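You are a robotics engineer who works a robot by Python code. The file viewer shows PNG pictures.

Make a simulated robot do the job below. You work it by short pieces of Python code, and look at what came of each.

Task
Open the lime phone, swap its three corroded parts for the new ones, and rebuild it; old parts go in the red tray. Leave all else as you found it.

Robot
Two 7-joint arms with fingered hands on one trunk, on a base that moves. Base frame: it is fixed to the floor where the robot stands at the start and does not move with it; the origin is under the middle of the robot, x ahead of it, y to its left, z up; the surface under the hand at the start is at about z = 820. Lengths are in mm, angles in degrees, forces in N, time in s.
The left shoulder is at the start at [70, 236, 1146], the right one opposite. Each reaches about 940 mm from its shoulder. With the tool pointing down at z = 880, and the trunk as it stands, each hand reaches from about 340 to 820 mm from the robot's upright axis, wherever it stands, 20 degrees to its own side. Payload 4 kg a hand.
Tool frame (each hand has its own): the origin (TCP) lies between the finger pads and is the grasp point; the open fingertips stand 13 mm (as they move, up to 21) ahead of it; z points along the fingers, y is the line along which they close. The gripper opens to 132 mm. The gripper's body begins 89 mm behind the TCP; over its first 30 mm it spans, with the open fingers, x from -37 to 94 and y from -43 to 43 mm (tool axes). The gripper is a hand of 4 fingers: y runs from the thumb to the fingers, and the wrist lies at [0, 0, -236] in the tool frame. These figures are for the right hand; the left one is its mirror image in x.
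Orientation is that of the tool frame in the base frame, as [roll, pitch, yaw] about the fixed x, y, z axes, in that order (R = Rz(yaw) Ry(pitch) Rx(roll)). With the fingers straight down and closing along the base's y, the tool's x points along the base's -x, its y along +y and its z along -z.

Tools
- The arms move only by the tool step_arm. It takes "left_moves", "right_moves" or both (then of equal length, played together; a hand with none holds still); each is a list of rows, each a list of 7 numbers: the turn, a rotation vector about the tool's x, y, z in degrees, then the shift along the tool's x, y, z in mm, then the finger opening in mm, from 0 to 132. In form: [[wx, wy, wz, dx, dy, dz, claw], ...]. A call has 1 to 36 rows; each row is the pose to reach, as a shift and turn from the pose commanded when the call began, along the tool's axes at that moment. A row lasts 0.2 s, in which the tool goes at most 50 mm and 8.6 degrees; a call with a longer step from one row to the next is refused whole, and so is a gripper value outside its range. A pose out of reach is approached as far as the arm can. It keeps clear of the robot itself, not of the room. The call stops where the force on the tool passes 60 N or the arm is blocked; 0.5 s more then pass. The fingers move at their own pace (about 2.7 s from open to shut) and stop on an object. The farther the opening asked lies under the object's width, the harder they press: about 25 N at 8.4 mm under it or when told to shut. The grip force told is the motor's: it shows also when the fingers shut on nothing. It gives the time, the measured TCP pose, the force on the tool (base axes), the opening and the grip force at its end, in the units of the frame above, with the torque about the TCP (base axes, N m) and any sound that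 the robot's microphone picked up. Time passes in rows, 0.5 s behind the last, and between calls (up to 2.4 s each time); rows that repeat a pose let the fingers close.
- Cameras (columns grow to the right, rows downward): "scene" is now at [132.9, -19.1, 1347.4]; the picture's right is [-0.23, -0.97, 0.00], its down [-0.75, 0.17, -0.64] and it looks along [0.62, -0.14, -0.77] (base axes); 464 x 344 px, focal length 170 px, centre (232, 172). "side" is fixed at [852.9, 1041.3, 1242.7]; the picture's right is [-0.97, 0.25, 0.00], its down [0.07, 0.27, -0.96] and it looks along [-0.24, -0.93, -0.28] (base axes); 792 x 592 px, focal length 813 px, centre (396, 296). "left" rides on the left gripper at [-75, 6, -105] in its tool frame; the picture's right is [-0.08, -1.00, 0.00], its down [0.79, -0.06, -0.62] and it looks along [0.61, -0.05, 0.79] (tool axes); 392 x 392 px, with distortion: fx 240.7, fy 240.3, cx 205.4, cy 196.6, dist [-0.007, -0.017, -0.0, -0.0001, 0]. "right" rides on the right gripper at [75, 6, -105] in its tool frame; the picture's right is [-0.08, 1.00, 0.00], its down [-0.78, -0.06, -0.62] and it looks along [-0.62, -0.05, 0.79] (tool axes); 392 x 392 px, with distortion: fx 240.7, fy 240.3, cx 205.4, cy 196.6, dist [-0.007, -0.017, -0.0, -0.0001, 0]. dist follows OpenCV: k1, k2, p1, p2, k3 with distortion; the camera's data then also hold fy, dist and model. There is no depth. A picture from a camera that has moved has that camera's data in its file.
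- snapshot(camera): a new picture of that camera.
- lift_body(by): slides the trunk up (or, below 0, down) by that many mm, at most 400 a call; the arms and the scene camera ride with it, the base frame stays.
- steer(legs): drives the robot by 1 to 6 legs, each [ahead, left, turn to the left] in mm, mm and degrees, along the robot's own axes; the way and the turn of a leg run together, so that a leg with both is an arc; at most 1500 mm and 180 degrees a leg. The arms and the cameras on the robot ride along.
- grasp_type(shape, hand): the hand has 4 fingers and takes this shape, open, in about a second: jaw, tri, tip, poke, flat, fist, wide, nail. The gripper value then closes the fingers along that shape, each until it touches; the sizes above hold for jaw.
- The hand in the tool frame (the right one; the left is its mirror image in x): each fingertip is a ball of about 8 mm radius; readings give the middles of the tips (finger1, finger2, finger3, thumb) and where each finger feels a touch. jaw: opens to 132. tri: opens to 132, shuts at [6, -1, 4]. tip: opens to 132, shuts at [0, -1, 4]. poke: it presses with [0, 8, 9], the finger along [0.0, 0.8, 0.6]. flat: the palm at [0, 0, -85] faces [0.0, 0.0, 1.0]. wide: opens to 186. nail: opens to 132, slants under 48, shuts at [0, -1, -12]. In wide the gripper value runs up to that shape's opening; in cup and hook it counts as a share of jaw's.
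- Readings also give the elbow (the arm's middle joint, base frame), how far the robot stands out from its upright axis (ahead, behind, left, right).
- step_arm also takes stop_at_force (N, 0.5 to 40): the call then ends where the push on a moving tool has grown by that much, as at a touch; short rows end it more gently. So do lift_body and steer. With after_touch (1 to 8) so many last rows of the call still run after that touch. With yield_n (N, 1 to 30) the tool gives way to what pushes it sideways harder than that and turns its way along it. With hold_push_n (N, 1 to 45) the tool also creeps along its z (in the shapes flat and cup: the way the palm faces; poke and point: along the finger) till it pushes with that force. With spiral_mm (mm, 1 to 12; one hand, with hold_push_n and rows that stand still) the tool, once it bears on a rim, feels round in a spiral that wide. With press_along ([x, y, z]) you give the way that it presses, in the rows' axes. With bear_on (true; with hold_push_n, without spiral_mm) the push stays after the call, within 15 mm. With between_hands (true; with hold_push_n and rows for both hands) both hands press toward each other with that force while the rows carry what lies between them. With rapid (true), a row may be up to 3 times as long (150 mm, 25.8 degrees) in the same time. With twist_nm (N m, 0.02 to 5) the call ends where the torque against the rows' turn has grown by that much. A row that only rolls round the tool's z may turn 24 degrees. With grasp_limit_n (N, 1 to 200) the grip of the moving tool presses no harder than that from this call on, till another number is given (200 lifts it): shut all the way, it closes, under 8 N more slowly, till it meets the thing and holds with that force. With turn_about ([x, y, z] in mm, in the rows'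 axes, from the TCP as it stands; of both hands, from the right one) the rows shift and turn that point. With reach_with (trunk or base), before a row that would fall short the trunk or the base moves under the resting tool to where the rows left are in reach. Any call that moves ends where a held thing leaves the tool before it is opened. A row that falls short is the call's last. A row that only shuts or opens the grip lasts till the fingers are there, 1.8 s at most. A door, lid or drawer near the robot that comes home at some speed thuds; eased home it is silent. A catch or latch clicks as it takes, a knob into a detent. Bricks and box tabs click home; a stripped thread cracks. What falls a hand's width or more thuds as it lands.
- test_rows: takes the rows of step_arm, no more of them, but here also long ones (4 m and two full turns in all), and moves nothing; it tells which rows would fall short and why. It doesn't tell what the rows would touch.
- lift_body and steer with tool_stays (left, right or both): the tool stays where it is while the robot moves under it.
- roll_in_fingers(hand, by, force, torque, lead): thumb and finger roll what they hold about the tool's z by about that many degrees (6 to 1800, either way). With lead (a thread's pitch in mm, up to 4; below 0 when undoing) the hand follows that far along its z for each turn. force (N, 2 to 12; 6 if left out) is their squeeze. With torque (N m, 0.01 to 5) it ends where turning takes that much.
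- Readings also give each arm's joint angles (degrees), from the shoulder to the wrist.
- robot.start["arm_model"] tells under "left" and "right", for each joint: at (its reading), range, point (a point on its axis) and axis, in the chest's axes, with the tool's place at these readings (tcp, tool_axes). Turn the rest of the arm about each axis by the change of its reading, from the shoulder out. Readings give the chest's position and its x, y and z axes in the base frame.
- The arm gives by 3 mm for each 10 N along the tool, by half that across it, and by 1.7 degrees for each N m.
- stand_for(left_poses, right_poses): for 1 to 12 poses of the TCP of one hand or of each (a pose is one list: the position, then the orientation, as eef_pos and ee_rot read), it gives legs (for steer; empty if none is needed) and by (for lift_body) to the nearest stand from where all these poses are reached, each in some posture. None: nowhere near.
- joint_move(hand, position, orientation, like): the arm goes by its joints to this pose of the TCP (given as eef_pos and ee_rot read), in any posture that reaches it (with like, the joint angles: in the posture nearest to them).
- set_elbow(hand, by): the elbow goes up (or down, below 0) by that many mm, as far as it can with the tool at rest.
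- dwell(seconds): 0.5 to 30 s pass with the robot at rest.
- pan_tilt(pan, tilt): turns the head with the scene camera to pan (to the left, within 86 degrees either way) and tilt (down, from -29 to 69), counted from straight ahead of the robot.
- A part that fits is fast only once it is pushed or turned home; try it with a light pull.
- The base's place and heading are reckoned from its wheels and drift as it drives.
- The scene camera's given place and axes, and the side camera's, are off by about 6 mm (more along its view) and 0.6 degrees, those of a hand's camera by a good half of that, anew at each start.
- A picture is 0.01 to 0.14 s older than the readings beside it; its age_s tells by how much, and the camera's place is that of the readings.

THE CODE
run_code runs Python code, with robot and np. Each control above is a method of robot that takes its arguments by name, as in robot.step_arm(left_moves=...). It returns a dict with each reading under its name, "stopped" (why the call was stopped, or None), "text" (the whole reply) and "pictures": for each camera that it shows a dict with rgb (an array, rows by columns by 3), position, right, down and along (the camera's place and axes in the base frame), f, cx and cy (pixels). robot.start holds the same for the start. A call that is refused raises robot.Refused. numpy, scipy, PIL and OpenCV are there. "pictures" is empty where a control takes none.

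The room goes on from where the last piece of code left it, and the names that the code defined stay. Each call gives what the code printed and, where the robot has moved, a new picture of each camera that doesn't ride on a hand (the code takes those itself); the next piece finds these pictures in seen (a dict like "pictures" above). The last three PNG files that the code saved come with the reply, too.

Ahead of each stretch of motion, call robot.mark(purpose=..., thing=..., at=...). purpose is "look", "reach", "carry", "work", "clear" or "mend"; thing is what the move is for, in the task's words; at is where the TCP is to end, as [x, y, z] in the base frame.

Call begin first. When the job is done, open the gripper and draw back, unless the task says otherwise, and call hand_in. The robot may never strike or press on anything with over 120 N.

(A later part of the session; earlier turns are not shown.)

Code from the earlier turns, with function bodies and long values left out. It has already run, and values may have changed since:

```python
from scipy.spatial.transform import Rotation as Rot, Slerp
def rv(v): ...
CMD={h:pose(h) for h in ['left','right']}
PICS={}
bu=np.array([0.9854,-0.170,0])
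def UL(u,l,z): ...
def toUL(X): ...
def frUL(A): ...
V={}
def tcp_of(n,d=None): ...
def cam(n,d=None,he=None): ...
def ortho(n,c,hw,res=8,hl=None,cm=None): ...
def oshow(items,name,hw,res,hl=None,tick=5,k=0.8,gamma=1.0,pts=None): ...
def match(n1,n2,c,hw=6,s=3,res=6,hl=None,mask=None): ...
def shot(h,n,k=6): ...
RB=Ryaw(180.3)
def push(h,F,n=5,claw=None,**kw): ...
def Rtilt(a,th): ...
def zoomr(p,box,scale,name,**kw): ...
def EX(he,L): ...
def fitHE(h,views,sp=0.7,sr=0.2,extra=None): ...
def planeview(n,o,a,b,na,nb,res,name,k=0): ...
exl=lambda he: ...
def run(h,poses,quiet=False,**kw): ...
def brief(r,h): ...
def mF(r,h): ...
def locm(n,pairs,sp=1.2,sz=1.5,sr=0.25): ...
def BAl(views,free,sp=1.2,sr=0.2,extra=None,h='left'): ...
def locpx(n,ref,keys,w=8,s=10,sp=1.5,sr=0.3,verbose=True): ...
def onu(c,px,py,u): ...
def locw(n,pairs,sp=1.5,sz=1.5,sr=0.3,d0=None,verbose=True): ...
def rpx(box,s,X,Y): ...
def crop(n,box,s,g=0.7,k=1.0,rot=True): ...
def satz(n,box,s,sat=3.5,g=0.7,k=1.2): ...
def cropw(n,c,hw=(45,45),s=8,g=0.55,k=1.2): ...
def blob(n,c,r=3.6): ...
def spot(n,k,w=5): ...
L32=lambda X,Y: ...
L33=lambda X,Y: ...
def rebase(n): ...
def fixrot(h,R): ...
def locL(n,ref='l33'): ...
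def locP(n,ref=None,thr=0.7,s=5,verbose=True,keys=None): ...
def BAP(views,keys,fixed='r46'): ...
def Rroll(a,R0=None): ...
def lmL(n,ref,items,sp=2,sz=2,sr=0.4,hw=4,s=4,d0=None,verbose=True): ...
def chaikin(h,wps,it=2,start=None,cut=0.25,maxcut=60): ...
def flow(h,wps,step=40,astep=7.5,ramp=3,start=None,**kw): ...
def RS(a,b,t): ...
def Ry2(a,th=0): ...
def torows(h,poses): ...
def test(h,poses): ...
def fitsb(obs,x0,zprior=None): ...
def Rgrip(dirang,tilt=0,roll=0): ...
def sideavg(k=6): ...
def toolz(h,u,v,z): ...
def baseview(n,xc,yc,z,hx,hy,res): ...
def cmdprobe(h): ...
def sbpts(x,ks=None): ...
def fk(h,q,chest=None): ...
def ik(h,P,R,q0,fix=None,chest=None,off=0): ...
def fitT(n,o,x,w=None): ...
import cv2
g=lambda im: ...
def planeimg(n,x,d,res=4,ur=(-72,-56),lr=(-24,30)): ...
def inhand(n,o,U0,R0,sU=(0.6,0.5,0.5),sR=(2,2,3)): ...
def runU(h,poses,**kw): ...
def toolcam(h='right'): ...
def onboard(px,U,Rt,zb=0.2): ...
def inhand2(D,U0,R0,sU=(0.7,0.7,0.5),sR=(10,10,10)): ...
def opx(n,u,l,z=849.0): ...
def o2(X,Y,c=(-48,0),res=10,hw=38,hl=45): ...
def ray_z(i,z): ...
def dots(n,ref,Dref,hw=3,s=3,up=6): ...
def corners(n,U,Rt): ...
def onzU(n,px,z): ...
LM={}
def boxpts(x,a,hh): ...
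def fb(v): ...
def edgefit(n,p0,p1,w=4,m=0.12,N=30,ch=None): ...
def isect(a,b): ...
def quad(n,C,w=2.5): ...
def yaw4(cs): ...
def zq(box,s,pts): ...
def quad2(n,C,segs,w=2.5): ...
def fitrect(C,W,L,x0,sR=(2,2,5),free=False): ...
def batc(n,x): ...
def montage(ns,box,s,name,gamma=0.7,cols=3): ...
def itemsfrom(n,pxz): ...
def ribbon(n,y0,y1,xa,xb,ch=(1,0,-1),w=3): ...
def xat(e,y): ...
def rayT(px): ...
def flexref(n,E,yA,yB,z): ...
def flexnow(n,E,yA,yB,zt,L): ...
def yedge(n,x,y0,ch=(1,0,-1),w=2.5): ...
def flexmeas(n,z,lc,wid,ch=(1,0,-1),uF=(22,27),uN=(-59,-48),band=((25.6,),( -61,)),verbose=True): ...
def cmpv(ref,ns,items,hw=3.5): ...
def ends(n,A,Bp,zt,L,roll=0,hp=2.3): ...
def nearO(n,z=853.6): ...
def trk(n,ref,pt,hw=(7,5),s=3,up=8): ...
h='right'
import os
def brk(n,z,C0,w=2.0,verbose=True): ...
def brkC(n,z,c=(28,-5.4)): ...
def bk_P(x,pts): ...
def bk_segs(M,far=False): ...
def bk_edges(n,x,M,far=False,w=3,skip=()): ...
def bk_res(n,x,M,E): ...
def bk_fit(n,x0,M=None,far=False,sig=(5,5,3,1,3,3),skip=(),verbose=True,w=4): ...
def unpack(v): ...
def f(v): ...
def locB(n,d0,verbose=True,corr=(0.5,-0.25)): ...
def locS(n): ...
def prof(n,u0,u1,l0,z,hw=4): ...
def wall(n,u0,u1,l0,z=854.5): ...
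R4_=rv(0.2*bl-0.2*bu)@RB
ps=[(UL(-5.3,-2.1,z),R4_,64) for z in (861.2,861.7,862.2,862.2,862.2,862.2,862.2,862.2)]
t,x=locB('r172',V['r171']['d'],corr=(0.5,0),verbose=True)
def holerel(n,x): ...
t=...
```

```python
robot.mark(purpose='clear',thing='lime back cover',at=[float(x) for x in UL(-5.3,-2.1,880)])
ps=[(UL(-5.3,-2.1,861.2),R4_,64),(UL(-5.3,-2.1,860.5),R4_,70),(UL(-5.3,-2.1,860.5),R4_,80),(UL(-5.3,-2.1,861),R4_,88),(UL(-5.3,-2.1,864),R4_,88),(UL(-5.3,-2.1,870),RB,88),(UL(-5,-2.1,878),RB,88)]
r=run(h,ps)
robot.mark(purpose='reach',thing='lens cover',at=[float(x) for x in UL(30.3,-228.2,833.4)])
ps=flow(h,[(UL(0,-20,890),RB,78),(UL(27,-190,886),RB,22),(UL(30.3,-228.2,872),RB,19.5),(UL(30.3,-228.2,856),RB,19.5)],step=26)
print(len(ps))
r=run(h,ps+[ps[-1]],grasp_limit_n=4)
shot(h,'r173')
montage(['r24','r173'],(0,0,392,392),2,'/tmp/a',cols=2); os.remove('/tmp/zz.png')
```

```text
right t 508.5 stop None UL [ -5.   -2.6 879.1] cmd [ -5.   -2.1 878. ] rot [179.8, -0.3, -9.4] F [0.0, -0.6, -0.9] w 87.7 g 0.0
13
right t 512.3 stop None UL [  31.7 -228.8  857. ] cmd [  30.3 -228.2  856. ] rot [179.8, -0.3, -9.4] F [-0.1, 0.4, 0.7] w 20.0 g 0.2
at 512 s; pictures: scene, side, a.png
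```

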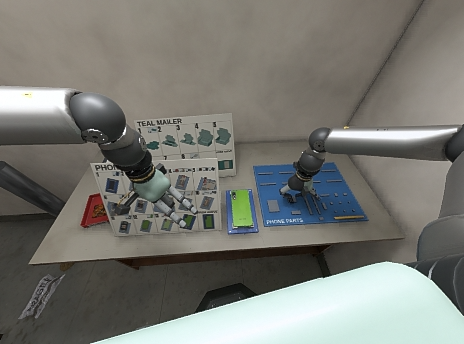

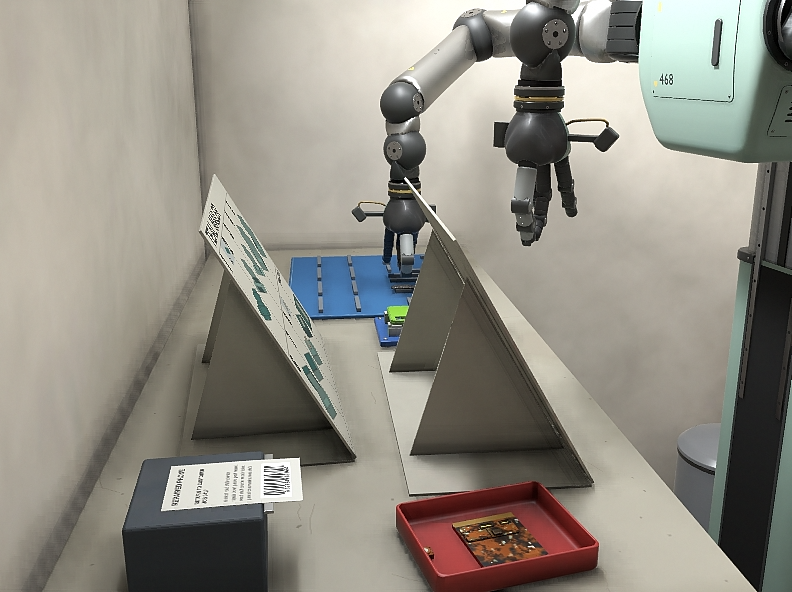

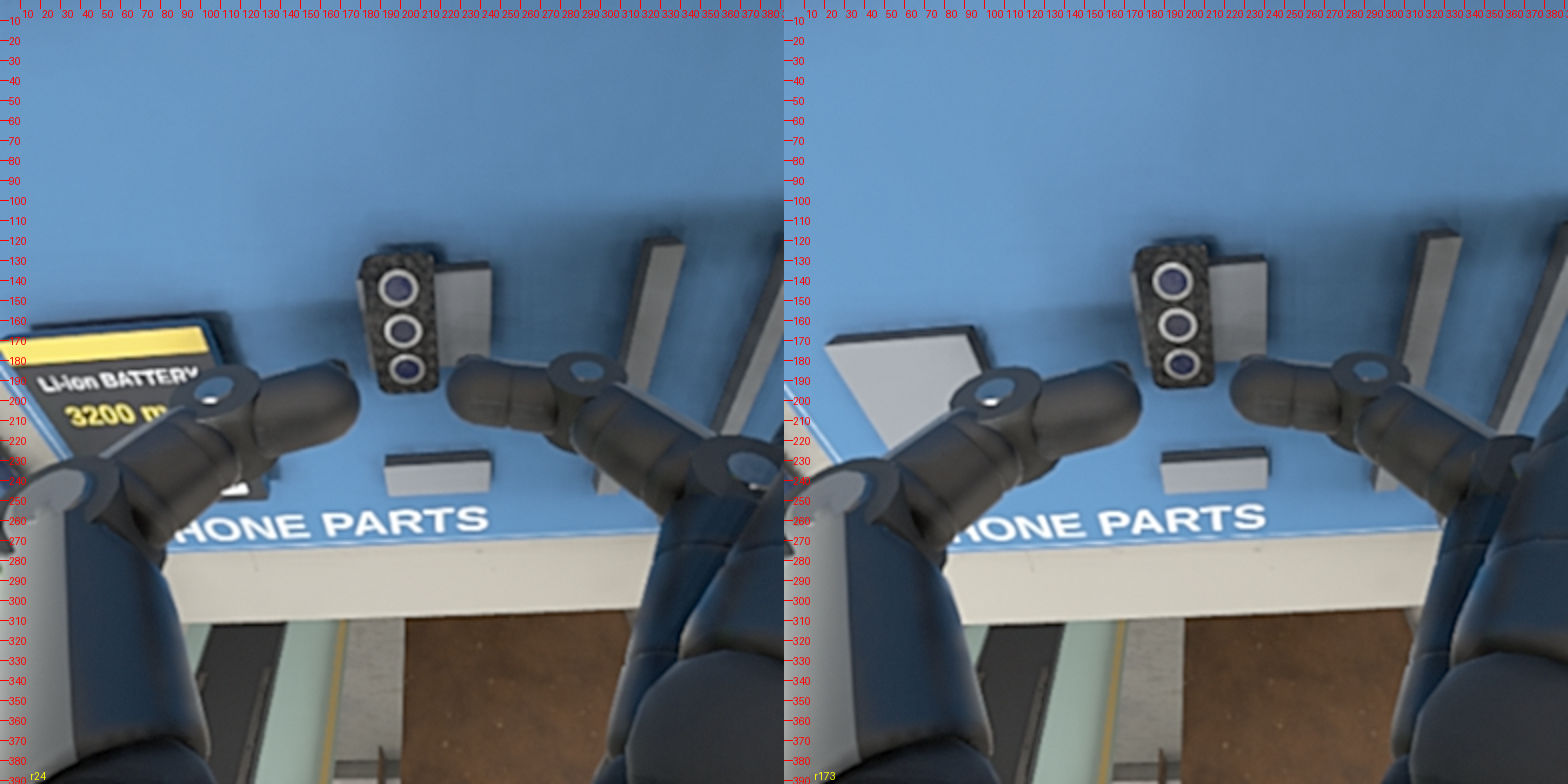

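```python
pxz=[((199,144),837.8),((201,165),837.8),((203,184),837.8),((244,135),835),((331,122),835),((194,233),835),((244,231),835),((195,246),835),((304,244),835),((150,263),827),((200,262),827),((235,260),827)]
MLc=itemsfrom('r24',pxz)
d0=V['r24']['d']+np.r_[frUL(np.array([33.3-1.5,-227-5,856.9]))-frUL(np.array([30.3,-228.2,856])),0,0,0]
print(lmL('r173','r24',MLc,sp=4,sz=2,hw=6,s=5,d0=d0))
print([np.round(m,2) for m in MLc[:3]])
for n in ('r23','r22','r21'):
    print(n,toUL(tcp_of(n)[0]).round(2),[match('r24',n,np.array(m),5,2)[0][:2].round(2) for m in MLc[:4]])
for n in ('r11','r14'):
    print(n,toUL(tcp_of(n)[0]).round(2))
print(LM['le1'],LM['le2'],LM['le3'])
```

```text
r173 UL [  31.36 -229.55  854.84] cmd [  30.3  -228.18  856.  ] drot [-0.41  0.08  0.3 ] res [0.1 0.1 0.1 0.  0.5 0.1 0.2 0.  0.4 0.4 0.1 0.1]
[  31.36 -229.55  854.84]
[array([  46.65, -226.76,  837.8 ]), array([  33.95, -226.68,  837.8 ]), array([  21.01, -226.72,  837.8 ])]
r23 [  33.5  -227.39  832.25] [array([  46.87, -227.24]), array([  34.17, -227.17]), array([  21.25, -227.1 ]), array([  48.91, -250.37])]
r22 [  33.92 -227.38  833.07] [array([  46.9 , -227.28]), array([  34.22, -227.23]), array([  21.33, -227.19]), array([  48.88, -250.22])]
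r21 [  34.99 -226.97  839.53] [array([  44.65, -226.22]), array([  31.95, -226.36]), array([  22.61, -228.72]), array([  48.77, -250.49])]
r11 [ 51.86  26.29 852.96]
r14 [ 51.82  26.48 853.73]
[ 64.53  26.7  858.87] [ 51.54  26.6  859.  ] [ 38.53  26.53 858.78]
at 512 s; pictures: none, as the robot has not moved
```

```python
p=UL(32.7,-225.7,833.4)
ps=flow(h,[(UL(32.4,-226,844),RB,19.5),(p,RB,19.5)],step=8,ramp=2)
r=run(h,ps+[ps[-1]])
shot(h,'r174')
print(lmL('r174','r24',MLc,sp=2,sz=2,hw=5,d0=V['r173']['d']))
montage(['r23','r174'],(110,110,290,250),4,'/tmp/a',cols=2); os.remove('/tmp/zz.png')
```

```text
right t 513.7 stop None UL [  33.8 -225.8  832.1] cmd [  32.7 -225.7  833.4] rot [179.8, -0.3, -9.3] F [-0.1, 0.2, -0.4] w 20.0 g 0.0
r174 UL [  33.55 -226.22  832.06] cmd [  32.7  -225.68  833.4 ] drot [-0.54 -0.14  0.22] res [0.2 0.2 0.1 0.5 0.  0.  0.3 0.  0.2 0.2 0.1]
[  33.55 -226.22  832.06]
at 514 s; pictures: scene, side, a.png
```

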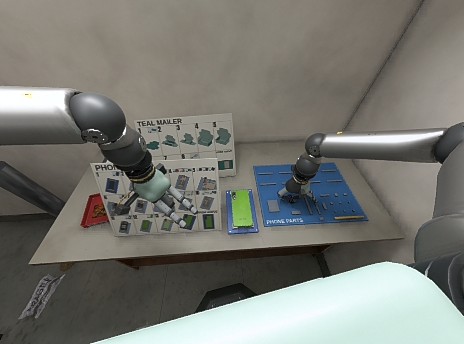

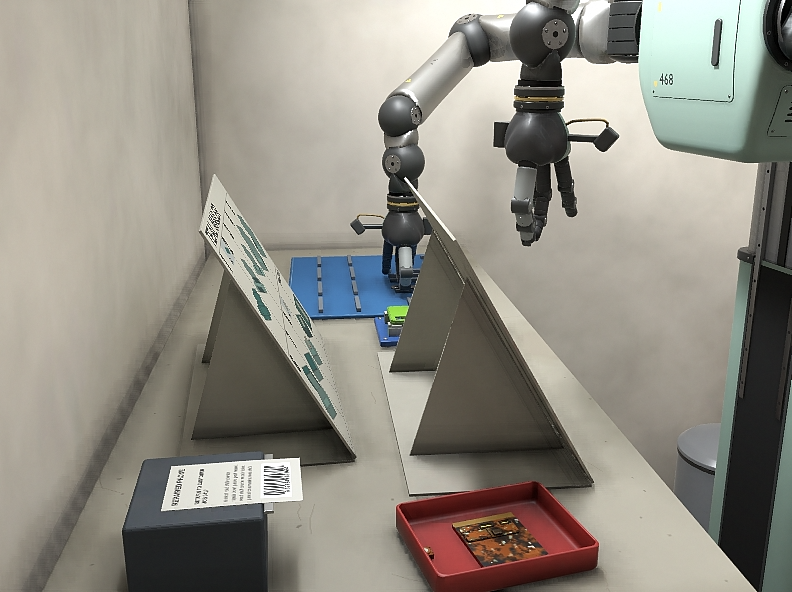

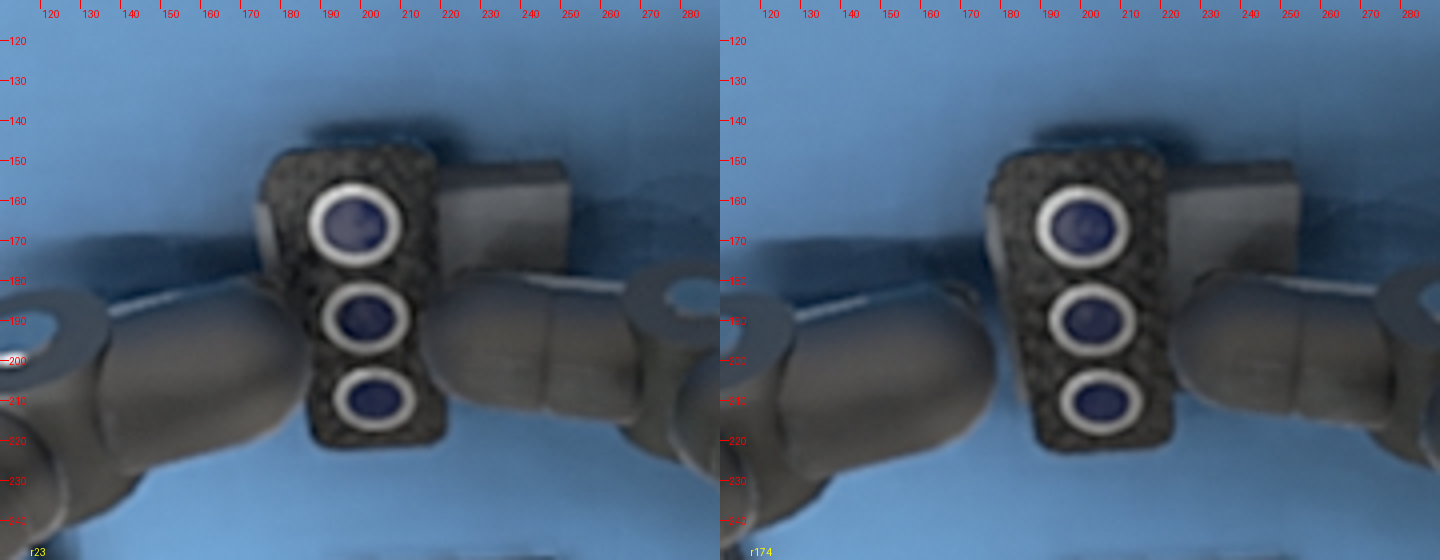

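```python
p=UL(32.7,-226.7,833.2)
r=run(h,[(p,RB,17),(p,RB,13),(p,RB,8),(p,RB,3),(p,RB,3),(p,RB,3)],grasp_limit_n=5)
shot(h,'r175')
print(lmL('r175','r24',MLc[3:],sp=2,sz=2,hw=5,d0=V['r174']['d']))
montage(['r23','r175'],(110,110,290,250),4,'/tmp/a',cols=2); os.remove('/tmp/zz.png')
```

```text
STOPPED; command reset to reading
right t 516.0 stop stopped in row 6 (right hand): the held thing left the tool; the commanded pose is now the measured one UL [  32.6 -227.2  833.9] cmd [  32.6 -227.2  833.9] rot [179.7, -0.2, -9.3] F [0.7, -0.4, 0.2] w 1.8 g 4.8
    left_mean force: [0.05, -0.27, 0.0] | right_mean force: [-0.19, 0.2, 0.46] | right_touch: [-, -, [-23.5, 88.7, 5.8], -] | stopped in row 6 (right hand): the held thing left the tool; the commanded pose is now the measured one
r175 UL [  33.29 -227.17  832.05] cmd [  32.59 -227.16  833.9 ] drot [-0.23 -0.   -0.02] res [0.3 0.1 0.1 0.3 0.2 0.2 0.1 0.1]
[  33.29 -227.17  832.05]
at 516 s; pictures: scene, side, a.png
```

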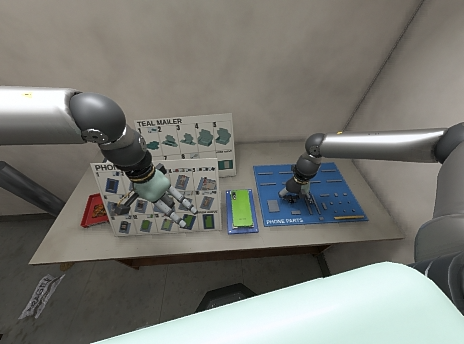

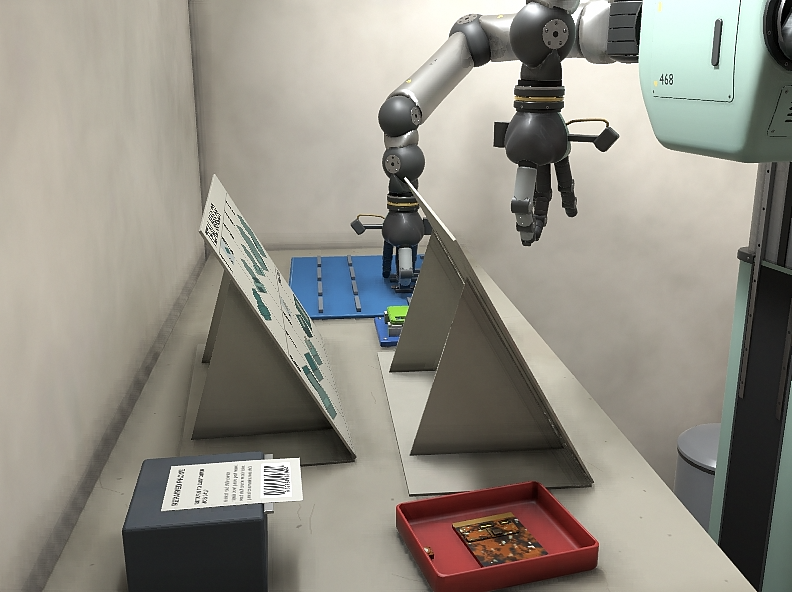

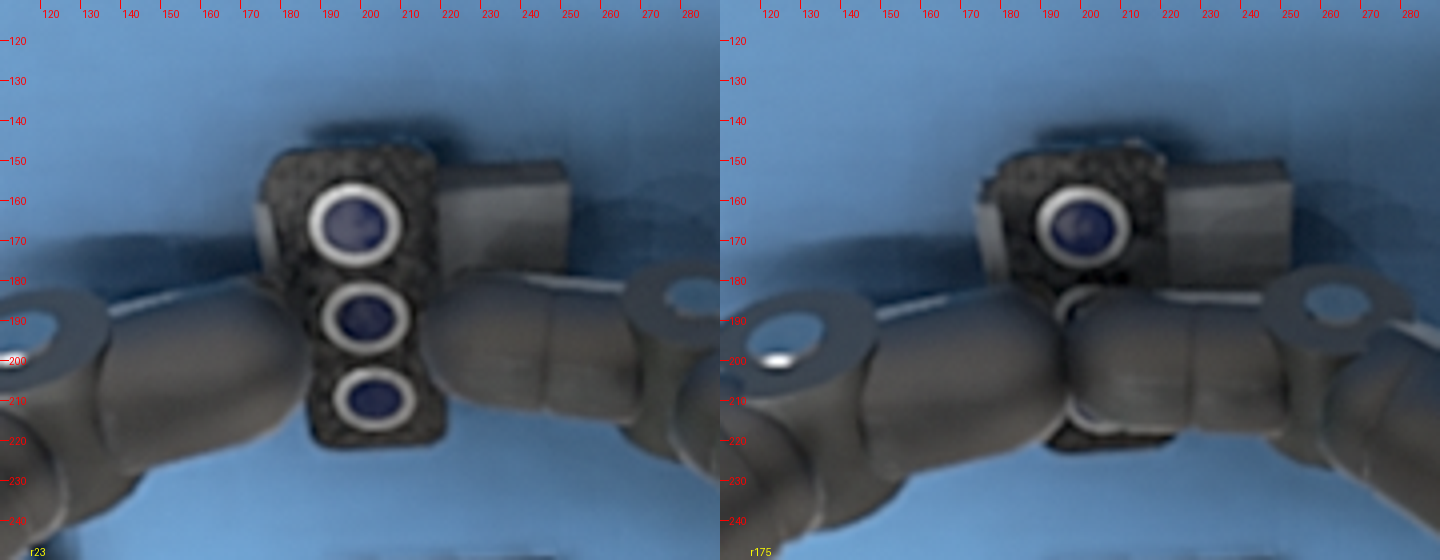

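```python
robot.mark(purpose='mend',thing='regrip the lens cover',at=[float(x) for x in UL(32.6,-227.8,832.5)])
p0,R0=CMD[h]; print(toUL(p0),Rot.from_matrix(R0).as_euler('xyz',degrees=True))
c=[match('r24','r175',np.array(MLc[0]),5,3)]; print(c, MLc[0])
RLc=rv(-0.9*bu)@RB
q=toUL(p0)
ps=[(UL(q[0],q[1],q[2]+1.2),R0,3),(UL(q[0]+0.2,q[1]-0.5,q[2]+2),RLc,10),(UL(q[0]+0.3,q[1]-0.9,q[2]+2),RLc,15.5),(UL(q[0]+0.3,q[1]-0.9,q[2]+2),RLc,15.5)]
r=run(h,ps)
shot(h,'r176')
print(lmL('r176','r24',MLc[3:],sp=2,sz=2,hw=5,d0=V['r175']['d']))
print([match('r24','r176',np.array(m),4.5,3)[0][:2].round(2) for m in MLc[:3]]); print(r['right_fingertips'])
montage(['r174','r176'],(110,110,290,250),4,'/tmp/a',cols=2); os.remove('/tmp/zz.png')
```

```text
[  32.59 -227.16  833.9 ] [179.7  -0.2  -9.3]
[(array([  46.36, -227.84,  837.8 ]), 0.7554022073745728)] (np.float64(46.65029648300309), np.float64(-226.7573462588444), 837.8)
right t 517.3 stop None UL [  33.1 -226.6  835.2] cmd [  32.9 -228.   835.9] rot [179.3, -0.2, -9.3] F [0.2, -0.5, -0.7] w 14.8 g 0.0
r176 UL [  33.65 -227.26  833.95] cmd [  32.89 -228.04  835.9 ] drot [-0.09 -0.1   0.12] res [0.2 0.2 0.  0.2 0.1 0.1 0.1 0.1]
[  33.65 -227.26  833.95]
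[array([  46.34, -227.96]), array([  33.67, -228.04]), array([  20.8 , -228.17])]
[[22.8, 102.9, -12.4], [-0.2, 16.5, -10.9], [-22.7, 97.8, -7.9], [-0.3, -16.5, -12.4]]
at 517 s; pictures: scene, side, a.png
```

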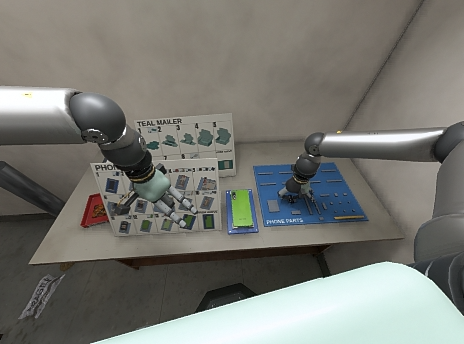

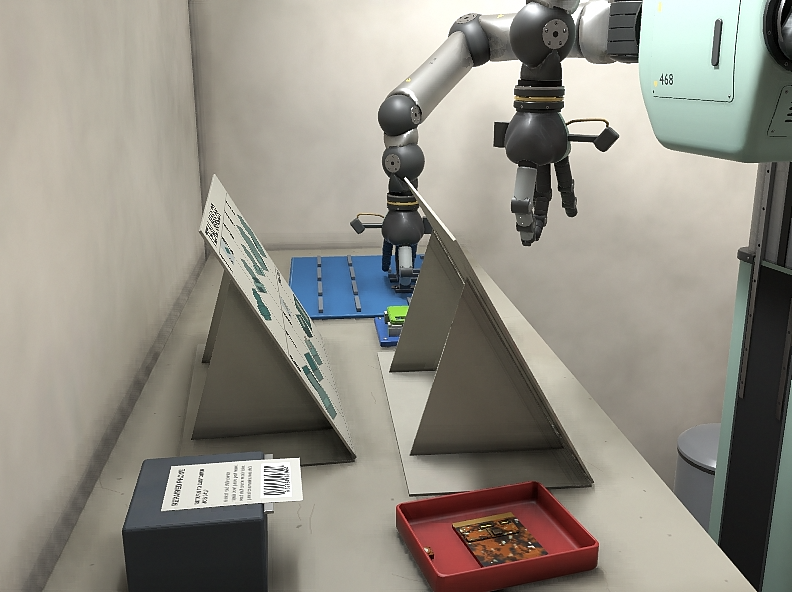

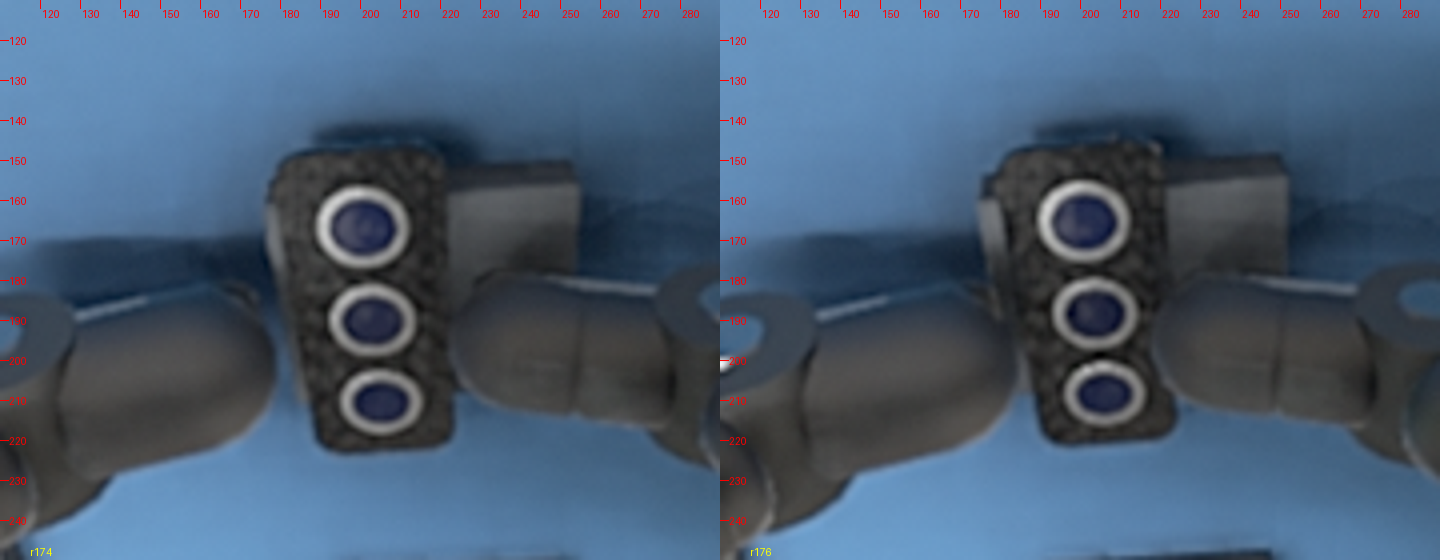

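```python
ps=[(UL(32.8,-229.1,835.6),RLc,15.5),(UL(32.8,-229.1,834.6),RLc,15.5),(UL(32.8,-229.1,833.6),RLc,15.5),(UL(32.8,-229.1,832.7),RLc,15.5),(UL(32.8,-229.1,832.7),RLc,15.5),(UL(32.8,-229.1,832.7),RLc,15.5)]
r=run(h,ps)
shot(h,'r177')
print(lmL('r177','r24',MLc[3:],sp=2,sz=2,hw=5,d0=V['r176']['d']))
print([match('r24','r177',np.array(m),4.5,3)[0][:2].round(2) for m in MLc[:3]]); print(r['right_fingertips'])
montage(['r176','r177'],(110,110,290,250),4,'/tmp/a',cols=2); os.remove('/tmp/zz.png')
```

```text
right t 518.9 stop None UL [  32.2 -228.9  831. ] cmd [  32.8 -229.1  832.7] rot [179.2, -0.2, -9.3] F [1.3, 0.4, 2.1] w 15.8 g 0.1
    left_mean force: [0.09, -0.21, -0.3] | right_mean force: [0.32, 0.51, 1.4] | right_touch: [-, [-0.4, 14.7, -3.1], -, [-2.2, -11.4, -4.7]]
r177 UL [  33.21 -228.75  830.49] cmd [  32.8  -229.08  832.7 ] drot [-0.11 -0.25  0.21] res [0.2 0.2 0.  0.2 0.1 0.1 0.1 0.1]
[  33.21 -228.75  830.49]
[array([  46.19, -227.85]), array([  33.49, -227.91]), array([  20.6 , -228.04])]
[[22.8, 102.9, -12.4], [0.0, 14.5, -11.5], [-23.0, 100.8, -9.8], [-0.3, -16.5, -12.4]]
at 519 s; pictures: scene, side, a.png
```

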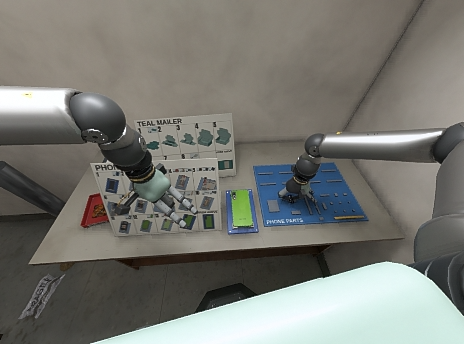

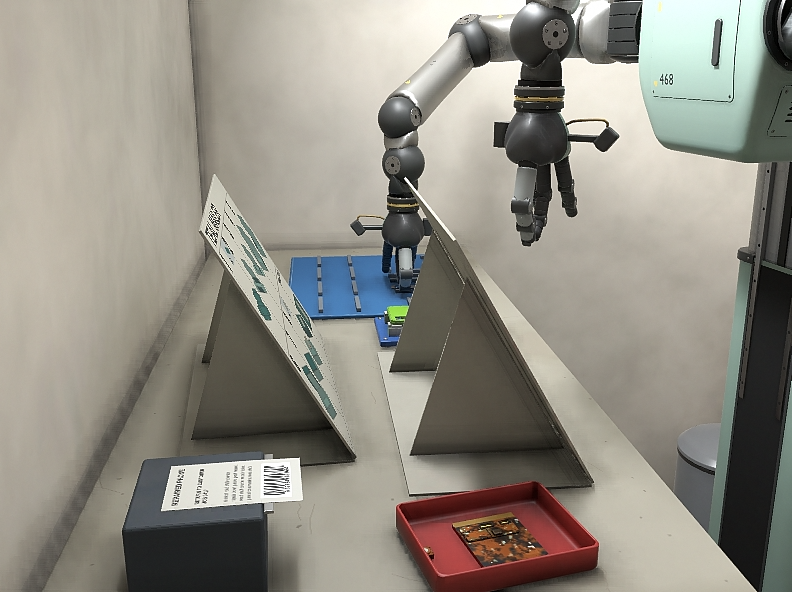

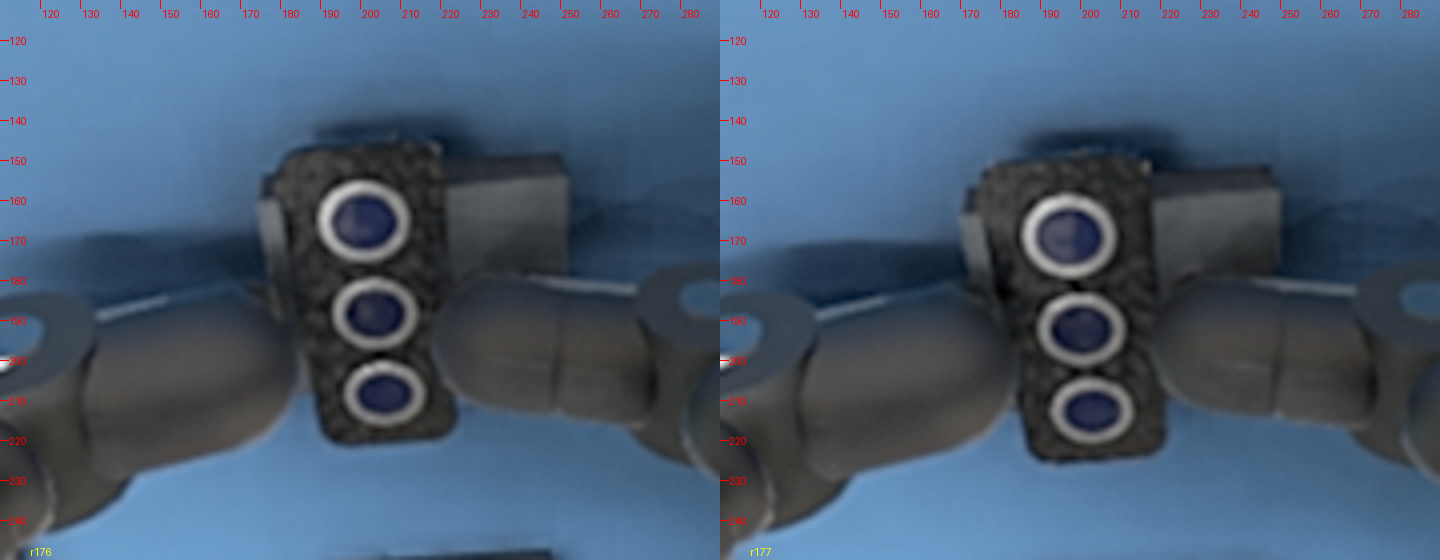

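```python
p=UL(32.9,-228.9,832.4)
r=run(h,[(p,RLc,12),(p,RLc,8),(p,RLc,4),(p,RLc,4),(p,RLc,4)],grasp_limit_n=4)
shot(h,'r178')
print(lmL('r178','r24',MLc[3:],sp=2,sz=2,hw=5,d0=V['r177']['d']))
print([match('r24','r178',np.array(m),4.5,3)[0][:2].round(2) for m in MLc[:3]]); print(r['right_fingertips'])
montage(['r11','r178'],(110,110,290,250),4,'/tmp/a',cols=2); os.remove('/tmp/zz.png')
```

```text
right t 520.2 stop None UL [  31.9 -228.5  831.3] cmd [  32.9 -228.9  832.4] rot [179.1, -0.2, -9.4] F [-0.6, -0.1, 1.8] w 13.2 g 3.9
    left_mean force: [-0.04, 0.05, -0.02] | right_mean force: [-0.07, 0.24, 1.76] | right_touch: [[22.7, 89.2, 4.6], [0.3, 7.8, -4.8], -, [-0.8, -11.7, -5.2]]
r178 UL [  32.98 -228.39  830.81] cmd [  32.9  -228.88  832.4 ] drot [-0.19 -0.36  0.2 ] res [0.1 0.1 0.1 0.1 0.1 0.2 0.3 0.1 0.2]
[  32.98 -228.39  830.81]
[array([  46.1 , -226.74]), array([  33.39, -226.67]), array([  20.52, -226.63])]
[[22.9, 89.4, -2.1], [-1.1, 14.6, -11.3], [-23.8, 93.6, -5.1], [-0.4, -16.0, -12.6]]
at 520 s; pictures: scene, side, a.png
```

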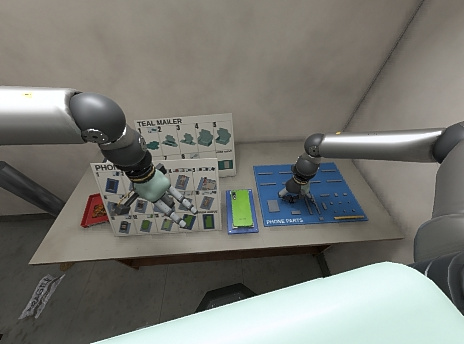

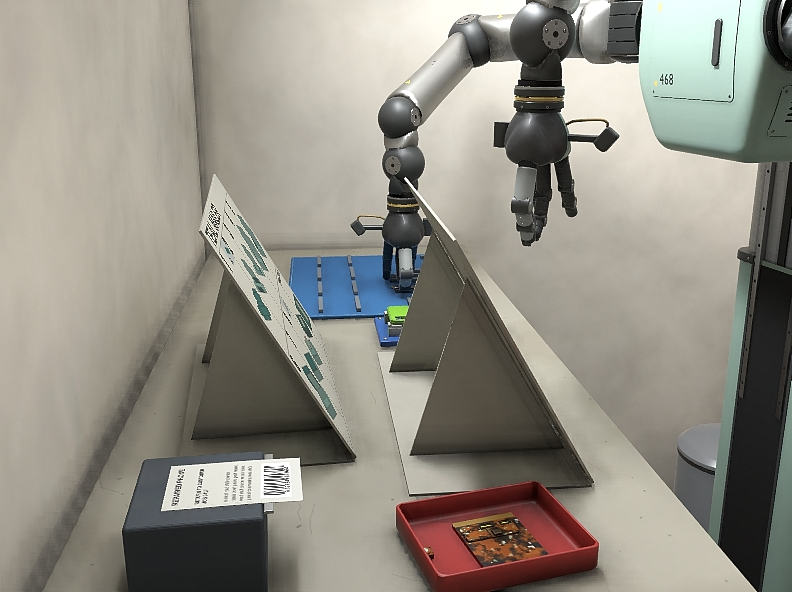

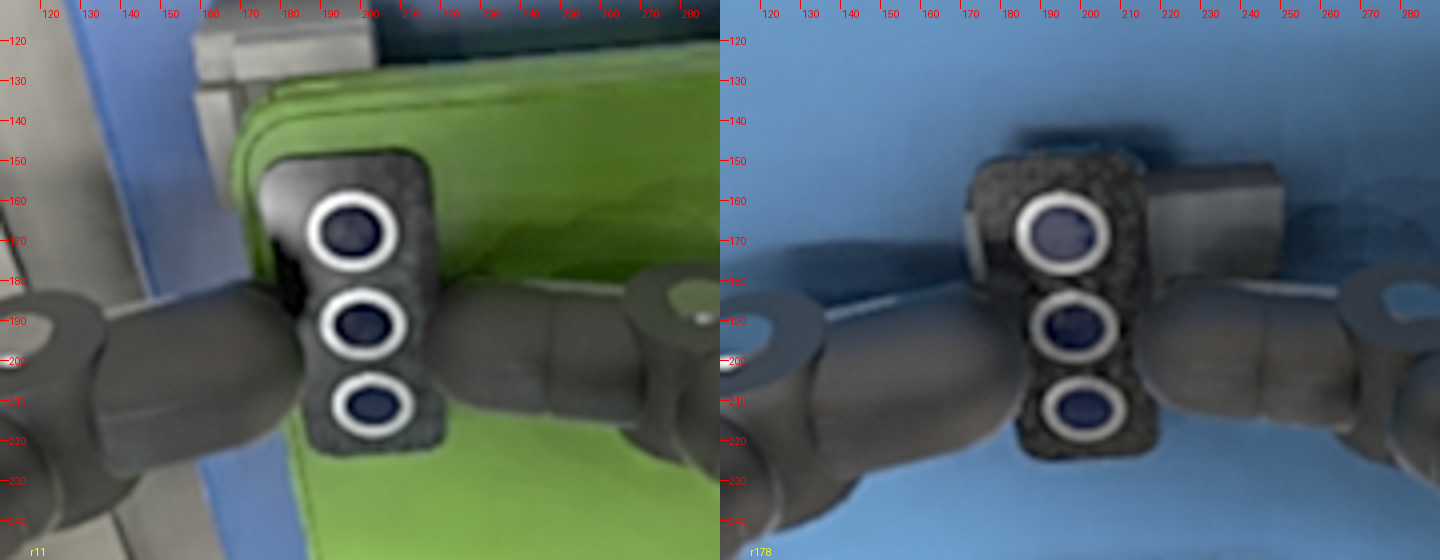

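```python
robot.mark(purpose='carry',thing='lens cover',at=[float(x) for x in UL(50.5,24.6,854.5)])
ps=[(UL(32.9,-228.9,834),RLc,4),(UL(32.9,-228.9,838),RLc,4)]
st=(ps[-1][0],RLc)
ps+=flow(h,[(UL(33,-228,856),RLc,4),(UL(36,-195,886),RB,4),(UL(49,0,888),RB,4),(UL(50.3,24.4,876),RB,4),(UL(50.3,24.4,862),RB,4)],step=28,start=st)
print(len(ps)); print(test(h,ps))
r=run(h,ps+[ps[-1]])
shot(h,'r179')
montage(['r11','r179'],(0,0,392,392),2,'/tmp/a',cols=2); os.remove('/tmp/zz.png')
montage(['r178','r179'],(110,110,290,250),4,'/tmp/b',cols=2); os.remove('/tmp/zz.png')
```

```text
16
every row is in reach
right fingertips at the last pose, as now bent (base frame): [[527.0, -211.0, 864.0], [517.0, -134.0, 873.0], [481.0, -209.0, 866.0], [522.0, -104.0, 875.0]]
right t 524.5 stop None UL [ 49.3  26.  862.4] cmd [ 50.3  24.4 862. ] rot [-179.8, -0.2, -9.3] F [-0.2, -1.4, -0.4] w 12.4 g 3.7
    right_touch: [-, [0.3, 7.9, -5.0], -, [0.5, -11.2, -5.0]]
at 525 s; pictures: scene, side, a.png, b.png
```

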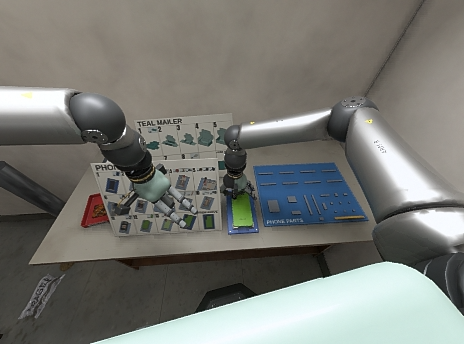

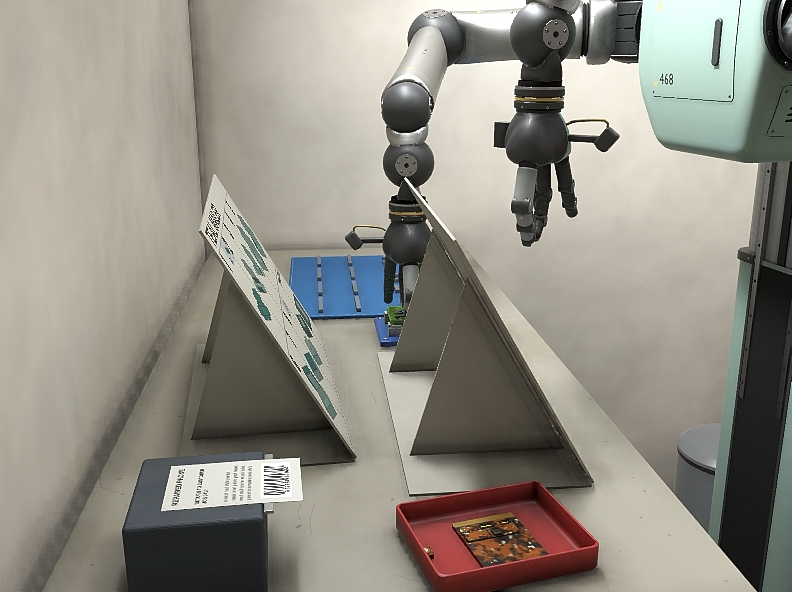

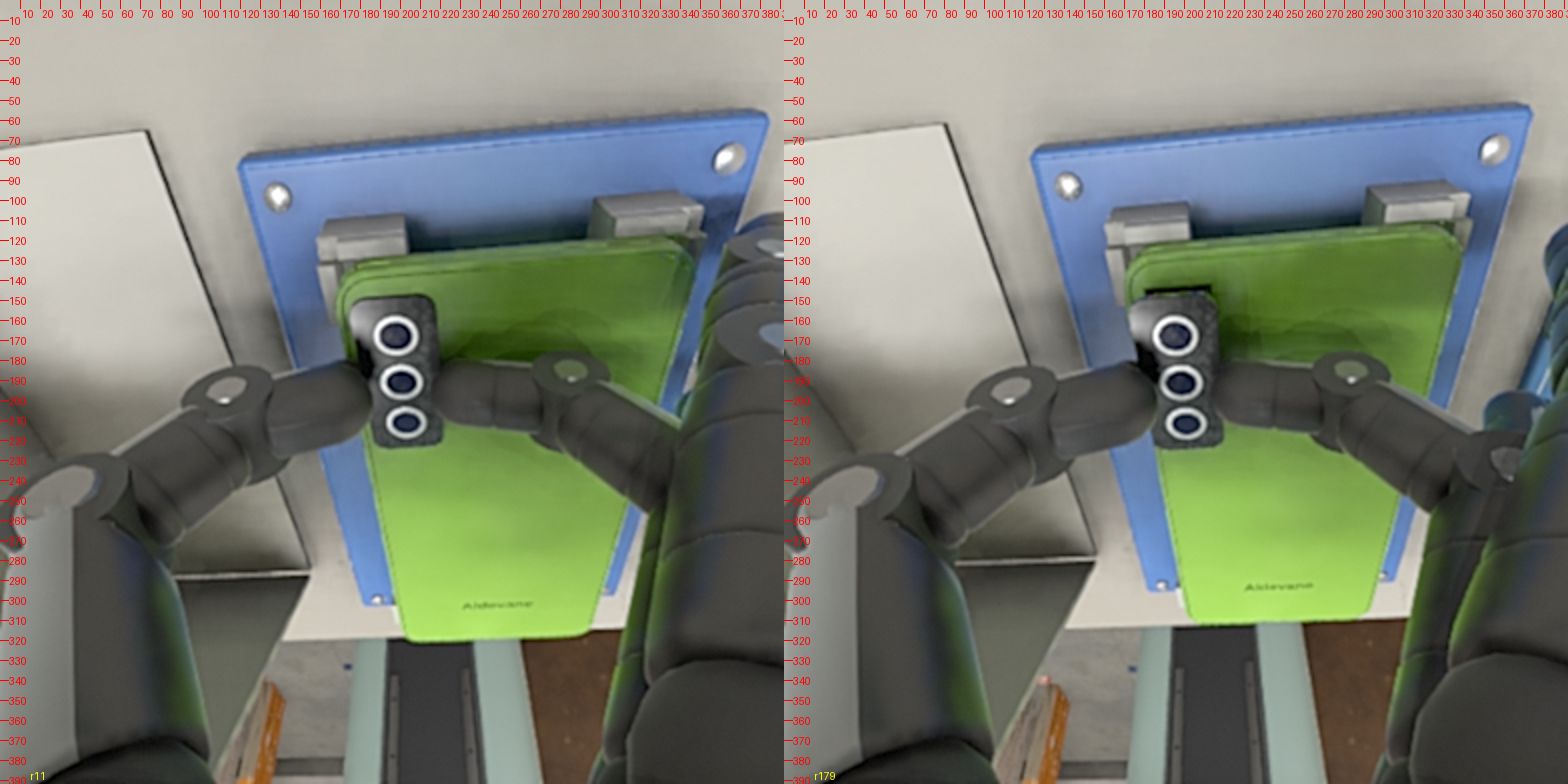

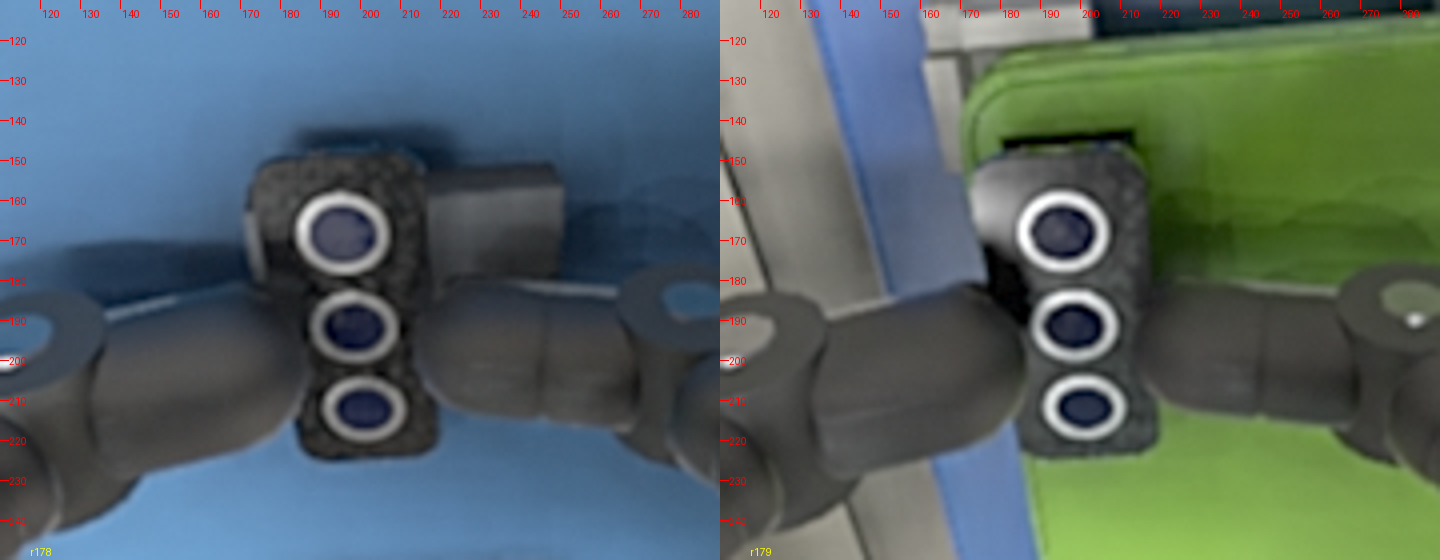

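```python
BKI=[(76.5,34.5,856.7),(77,-33.5,856.7),(-58.6,6,856.7),(-58.6,-6,856.7),(-81,33,856.7),(-81,-35,856.7),(75,33,856.7),(76,-32,856.7)]
def ringc(n,c,z,ref='r11',zr=858.9):
    a=ortho(ref,np.array([c[0],c[1],zr]),5.6,10,5.6); b=ortho(n,np.array([c[0],c[1],z]),5.6+4,10,5.6+4)
    m=cv2.matchTemplate(b,a,cv2.TM_CCOEFF_NORMED); _,mx,_,(xx,yy)=cv2.minMaxLoc(m)
    return np.array([c[0]-(yy-(m.shape[0]-1)/2)/10,c[1]-(xx-(m.shape[1]-1)/2)/10,mx])
RG=[(64.5,26.7),(51.5,26.6),(38.5,26.5)]
def locC(n,d0,dzs=(5.5,6,6.5)):
    t=lmL(n,'r11',BKI,sp=2,sz=1.2,sr=0.3,hw=5,s=3,d0=d0)
    for dz in dzs:
        P=np.array([ringc(n,c,t[2]+dz) for c in RG]); o=P[:,:2]-np.array(RG)
        print('dz',dz,'off',o.round(2).tolist(),'mean',o.mean(0).round(2),'yaw %.2f'%np.degrees((o[0,1]-o[2,1])/26),P[:,2].round(2))
    return t
d0=np.r_[frUL(np.array([1.5,1.3,-1.0]))-frUL(np.zeros(3)),0.2,0.1,0.1]
t=locC('r179',d0)
print(V['r11']['d'])
oshow([('r11',(56,24,856.7)),('r179',(56,24,856.7))],'/tmp/a',30,12,hl=22,gamma=0.8)
cmpv('r11',['r179','r14'],BKI,hw=5)
```

```text
r179 UL [ 55.88  26.64 862.03] cmd [ 50.3  24.4 862. ] drot [0.25 0.36 0.17] res [0.1 0.2 0.1]
dz 5.5 off [[3.9, 1.4], [3.6, 1.4], [3.3, 1.5]] mean [3.6  1.43] yaw -0.22 [0.99 0.95 0.98]
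dz 6 off [[4.0, 1.3], [4.0, 1.3], [3.7, 1.4]] mean [3.9  1.33] yaw -0.22 [0.97 0.95 0.99]
dz 6.5 off [[4.0, 1.3], [4.0, 1.3], [4.0, 1.3]] mean [4.  1.3] yaw 0.00 [0.87 0.9  0.98]
[ 0.16 -0.03 -1.04  0.02  0.01  0.08]
(76.5, 34.5, 856.7) r179 +2.00 +1.29 (0.47) | r14 -0.15 +0.04 (0.97)
(77, -33.5, 856.7) r179 -0.03 -0.03 (0.80) | r14 -0.23 -0.11 (0.95)
(-58.6, 6, 856.7) r179 +0.20 -0.07 (0.95) | r14 +0.49 +0.36 (0.96)
(-58.6, -6, 856.7) r179 +0.04 +0.07 (0.98) | r14 +0.29 +0.66 (0.97)
(-81, 33, 856.7) r179 -2.00 -2.00 (0.51) | r14 +0.16 +0.03 (0.99)
(-81, -35, 856.7) r179 -2.00 +2.00 (0.51) | r14 +0.26 +0.70 (1.00)
(75, 33, 856.7) r179 +1.47 +1.27 (0.43) | r14 -0.16 -0.04 (0.98)
(76, -32, 856.7) r179 +0.06 +0.11 (0.60) | r14 -0.26 -0.22 (0.90)
at 525 s; pictures: a.png
```

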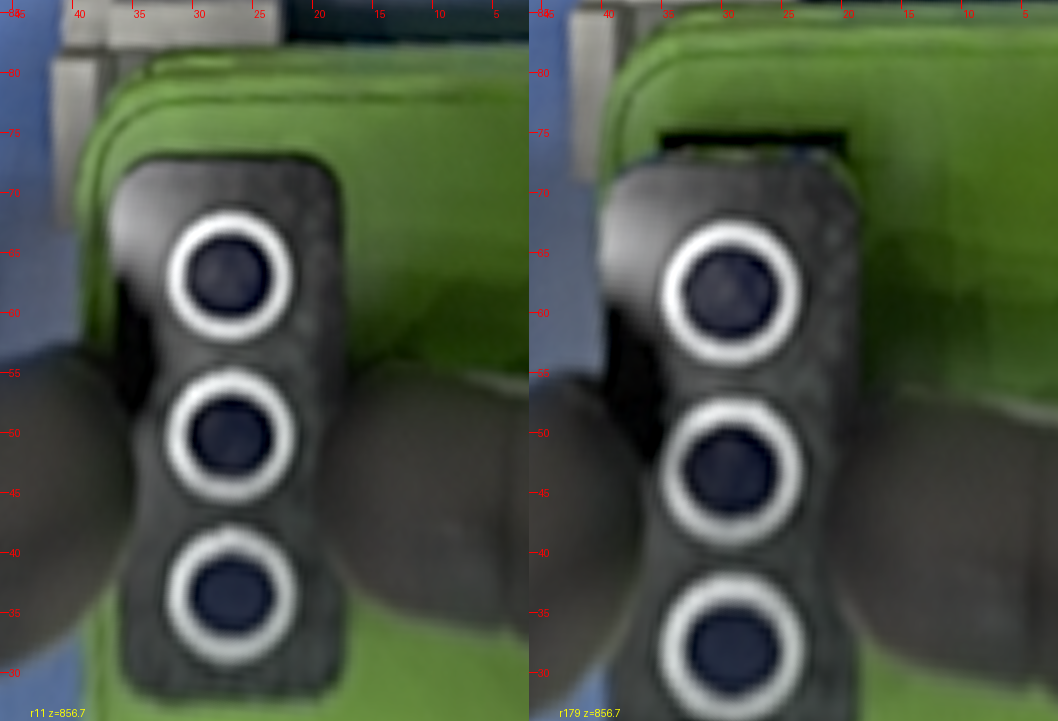

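```python
JG=[(89.26,53.75,831.83),(90.1,-51.39,831.83),(-96.36,51.99,831.98),(84.5,22.5,848.3),(84.5,38.5,848.3),(85,-22,848.3),(85,-37,848.3),(96,60,831),(97,-58,831)]
print(lmL('r179','r11',JG,sp=3,sz=2,sr=0.3,hw=4,s=5,d0=d0))
for c in BKI:
    c2,m=match('r11','r179',np.array(c),4,4); print(c,(c2-np.array(c))[:2].round(2),round(m,2))
oshow([('r11',(68,0,856.7)),('r179',(68,0,856.7))],'/tmp/a',26,8,hl=48,gamma=0.7)
oshow([('r11',(-66,0,856.7)),('r179',(-66,0,856.7))],'/tmp/b',26,8,hl=48,gamma=1.0)
```

```text
r179 UL [ 51.61  25.91 861.  ] cmd [ 50.3  24.4 862. ] drot [ 0.18 -0.19  0.13] res [0.3 0.7 0.3 0.8 0.1 0.8 0.8 0.4]
[ 51.61  25.91 861.  ]
(76.5, 34.5, 856.7) [ 0.02 -0.09] 0.75
(77, -33.5, 856.7) [-0.82 -0.56] 0.68
(-58.6, 6, 856.7) [-0.31 -0.35] 0.94
(-58.6, -6, 856.7) [-0.51 -0.03] 0.97
(-81, 33, 856.7) [-3.41 -4.  ] 0.53
(-81, -35, 856.7) [-3.75  4.  ] 0.71
(75, 33, 856.7) [-2.27  0.94] 0.55
(76, -32, 856.7) [-0.33 -0.19] 0.61
at 525 s; pictures: a.png, b.png
```

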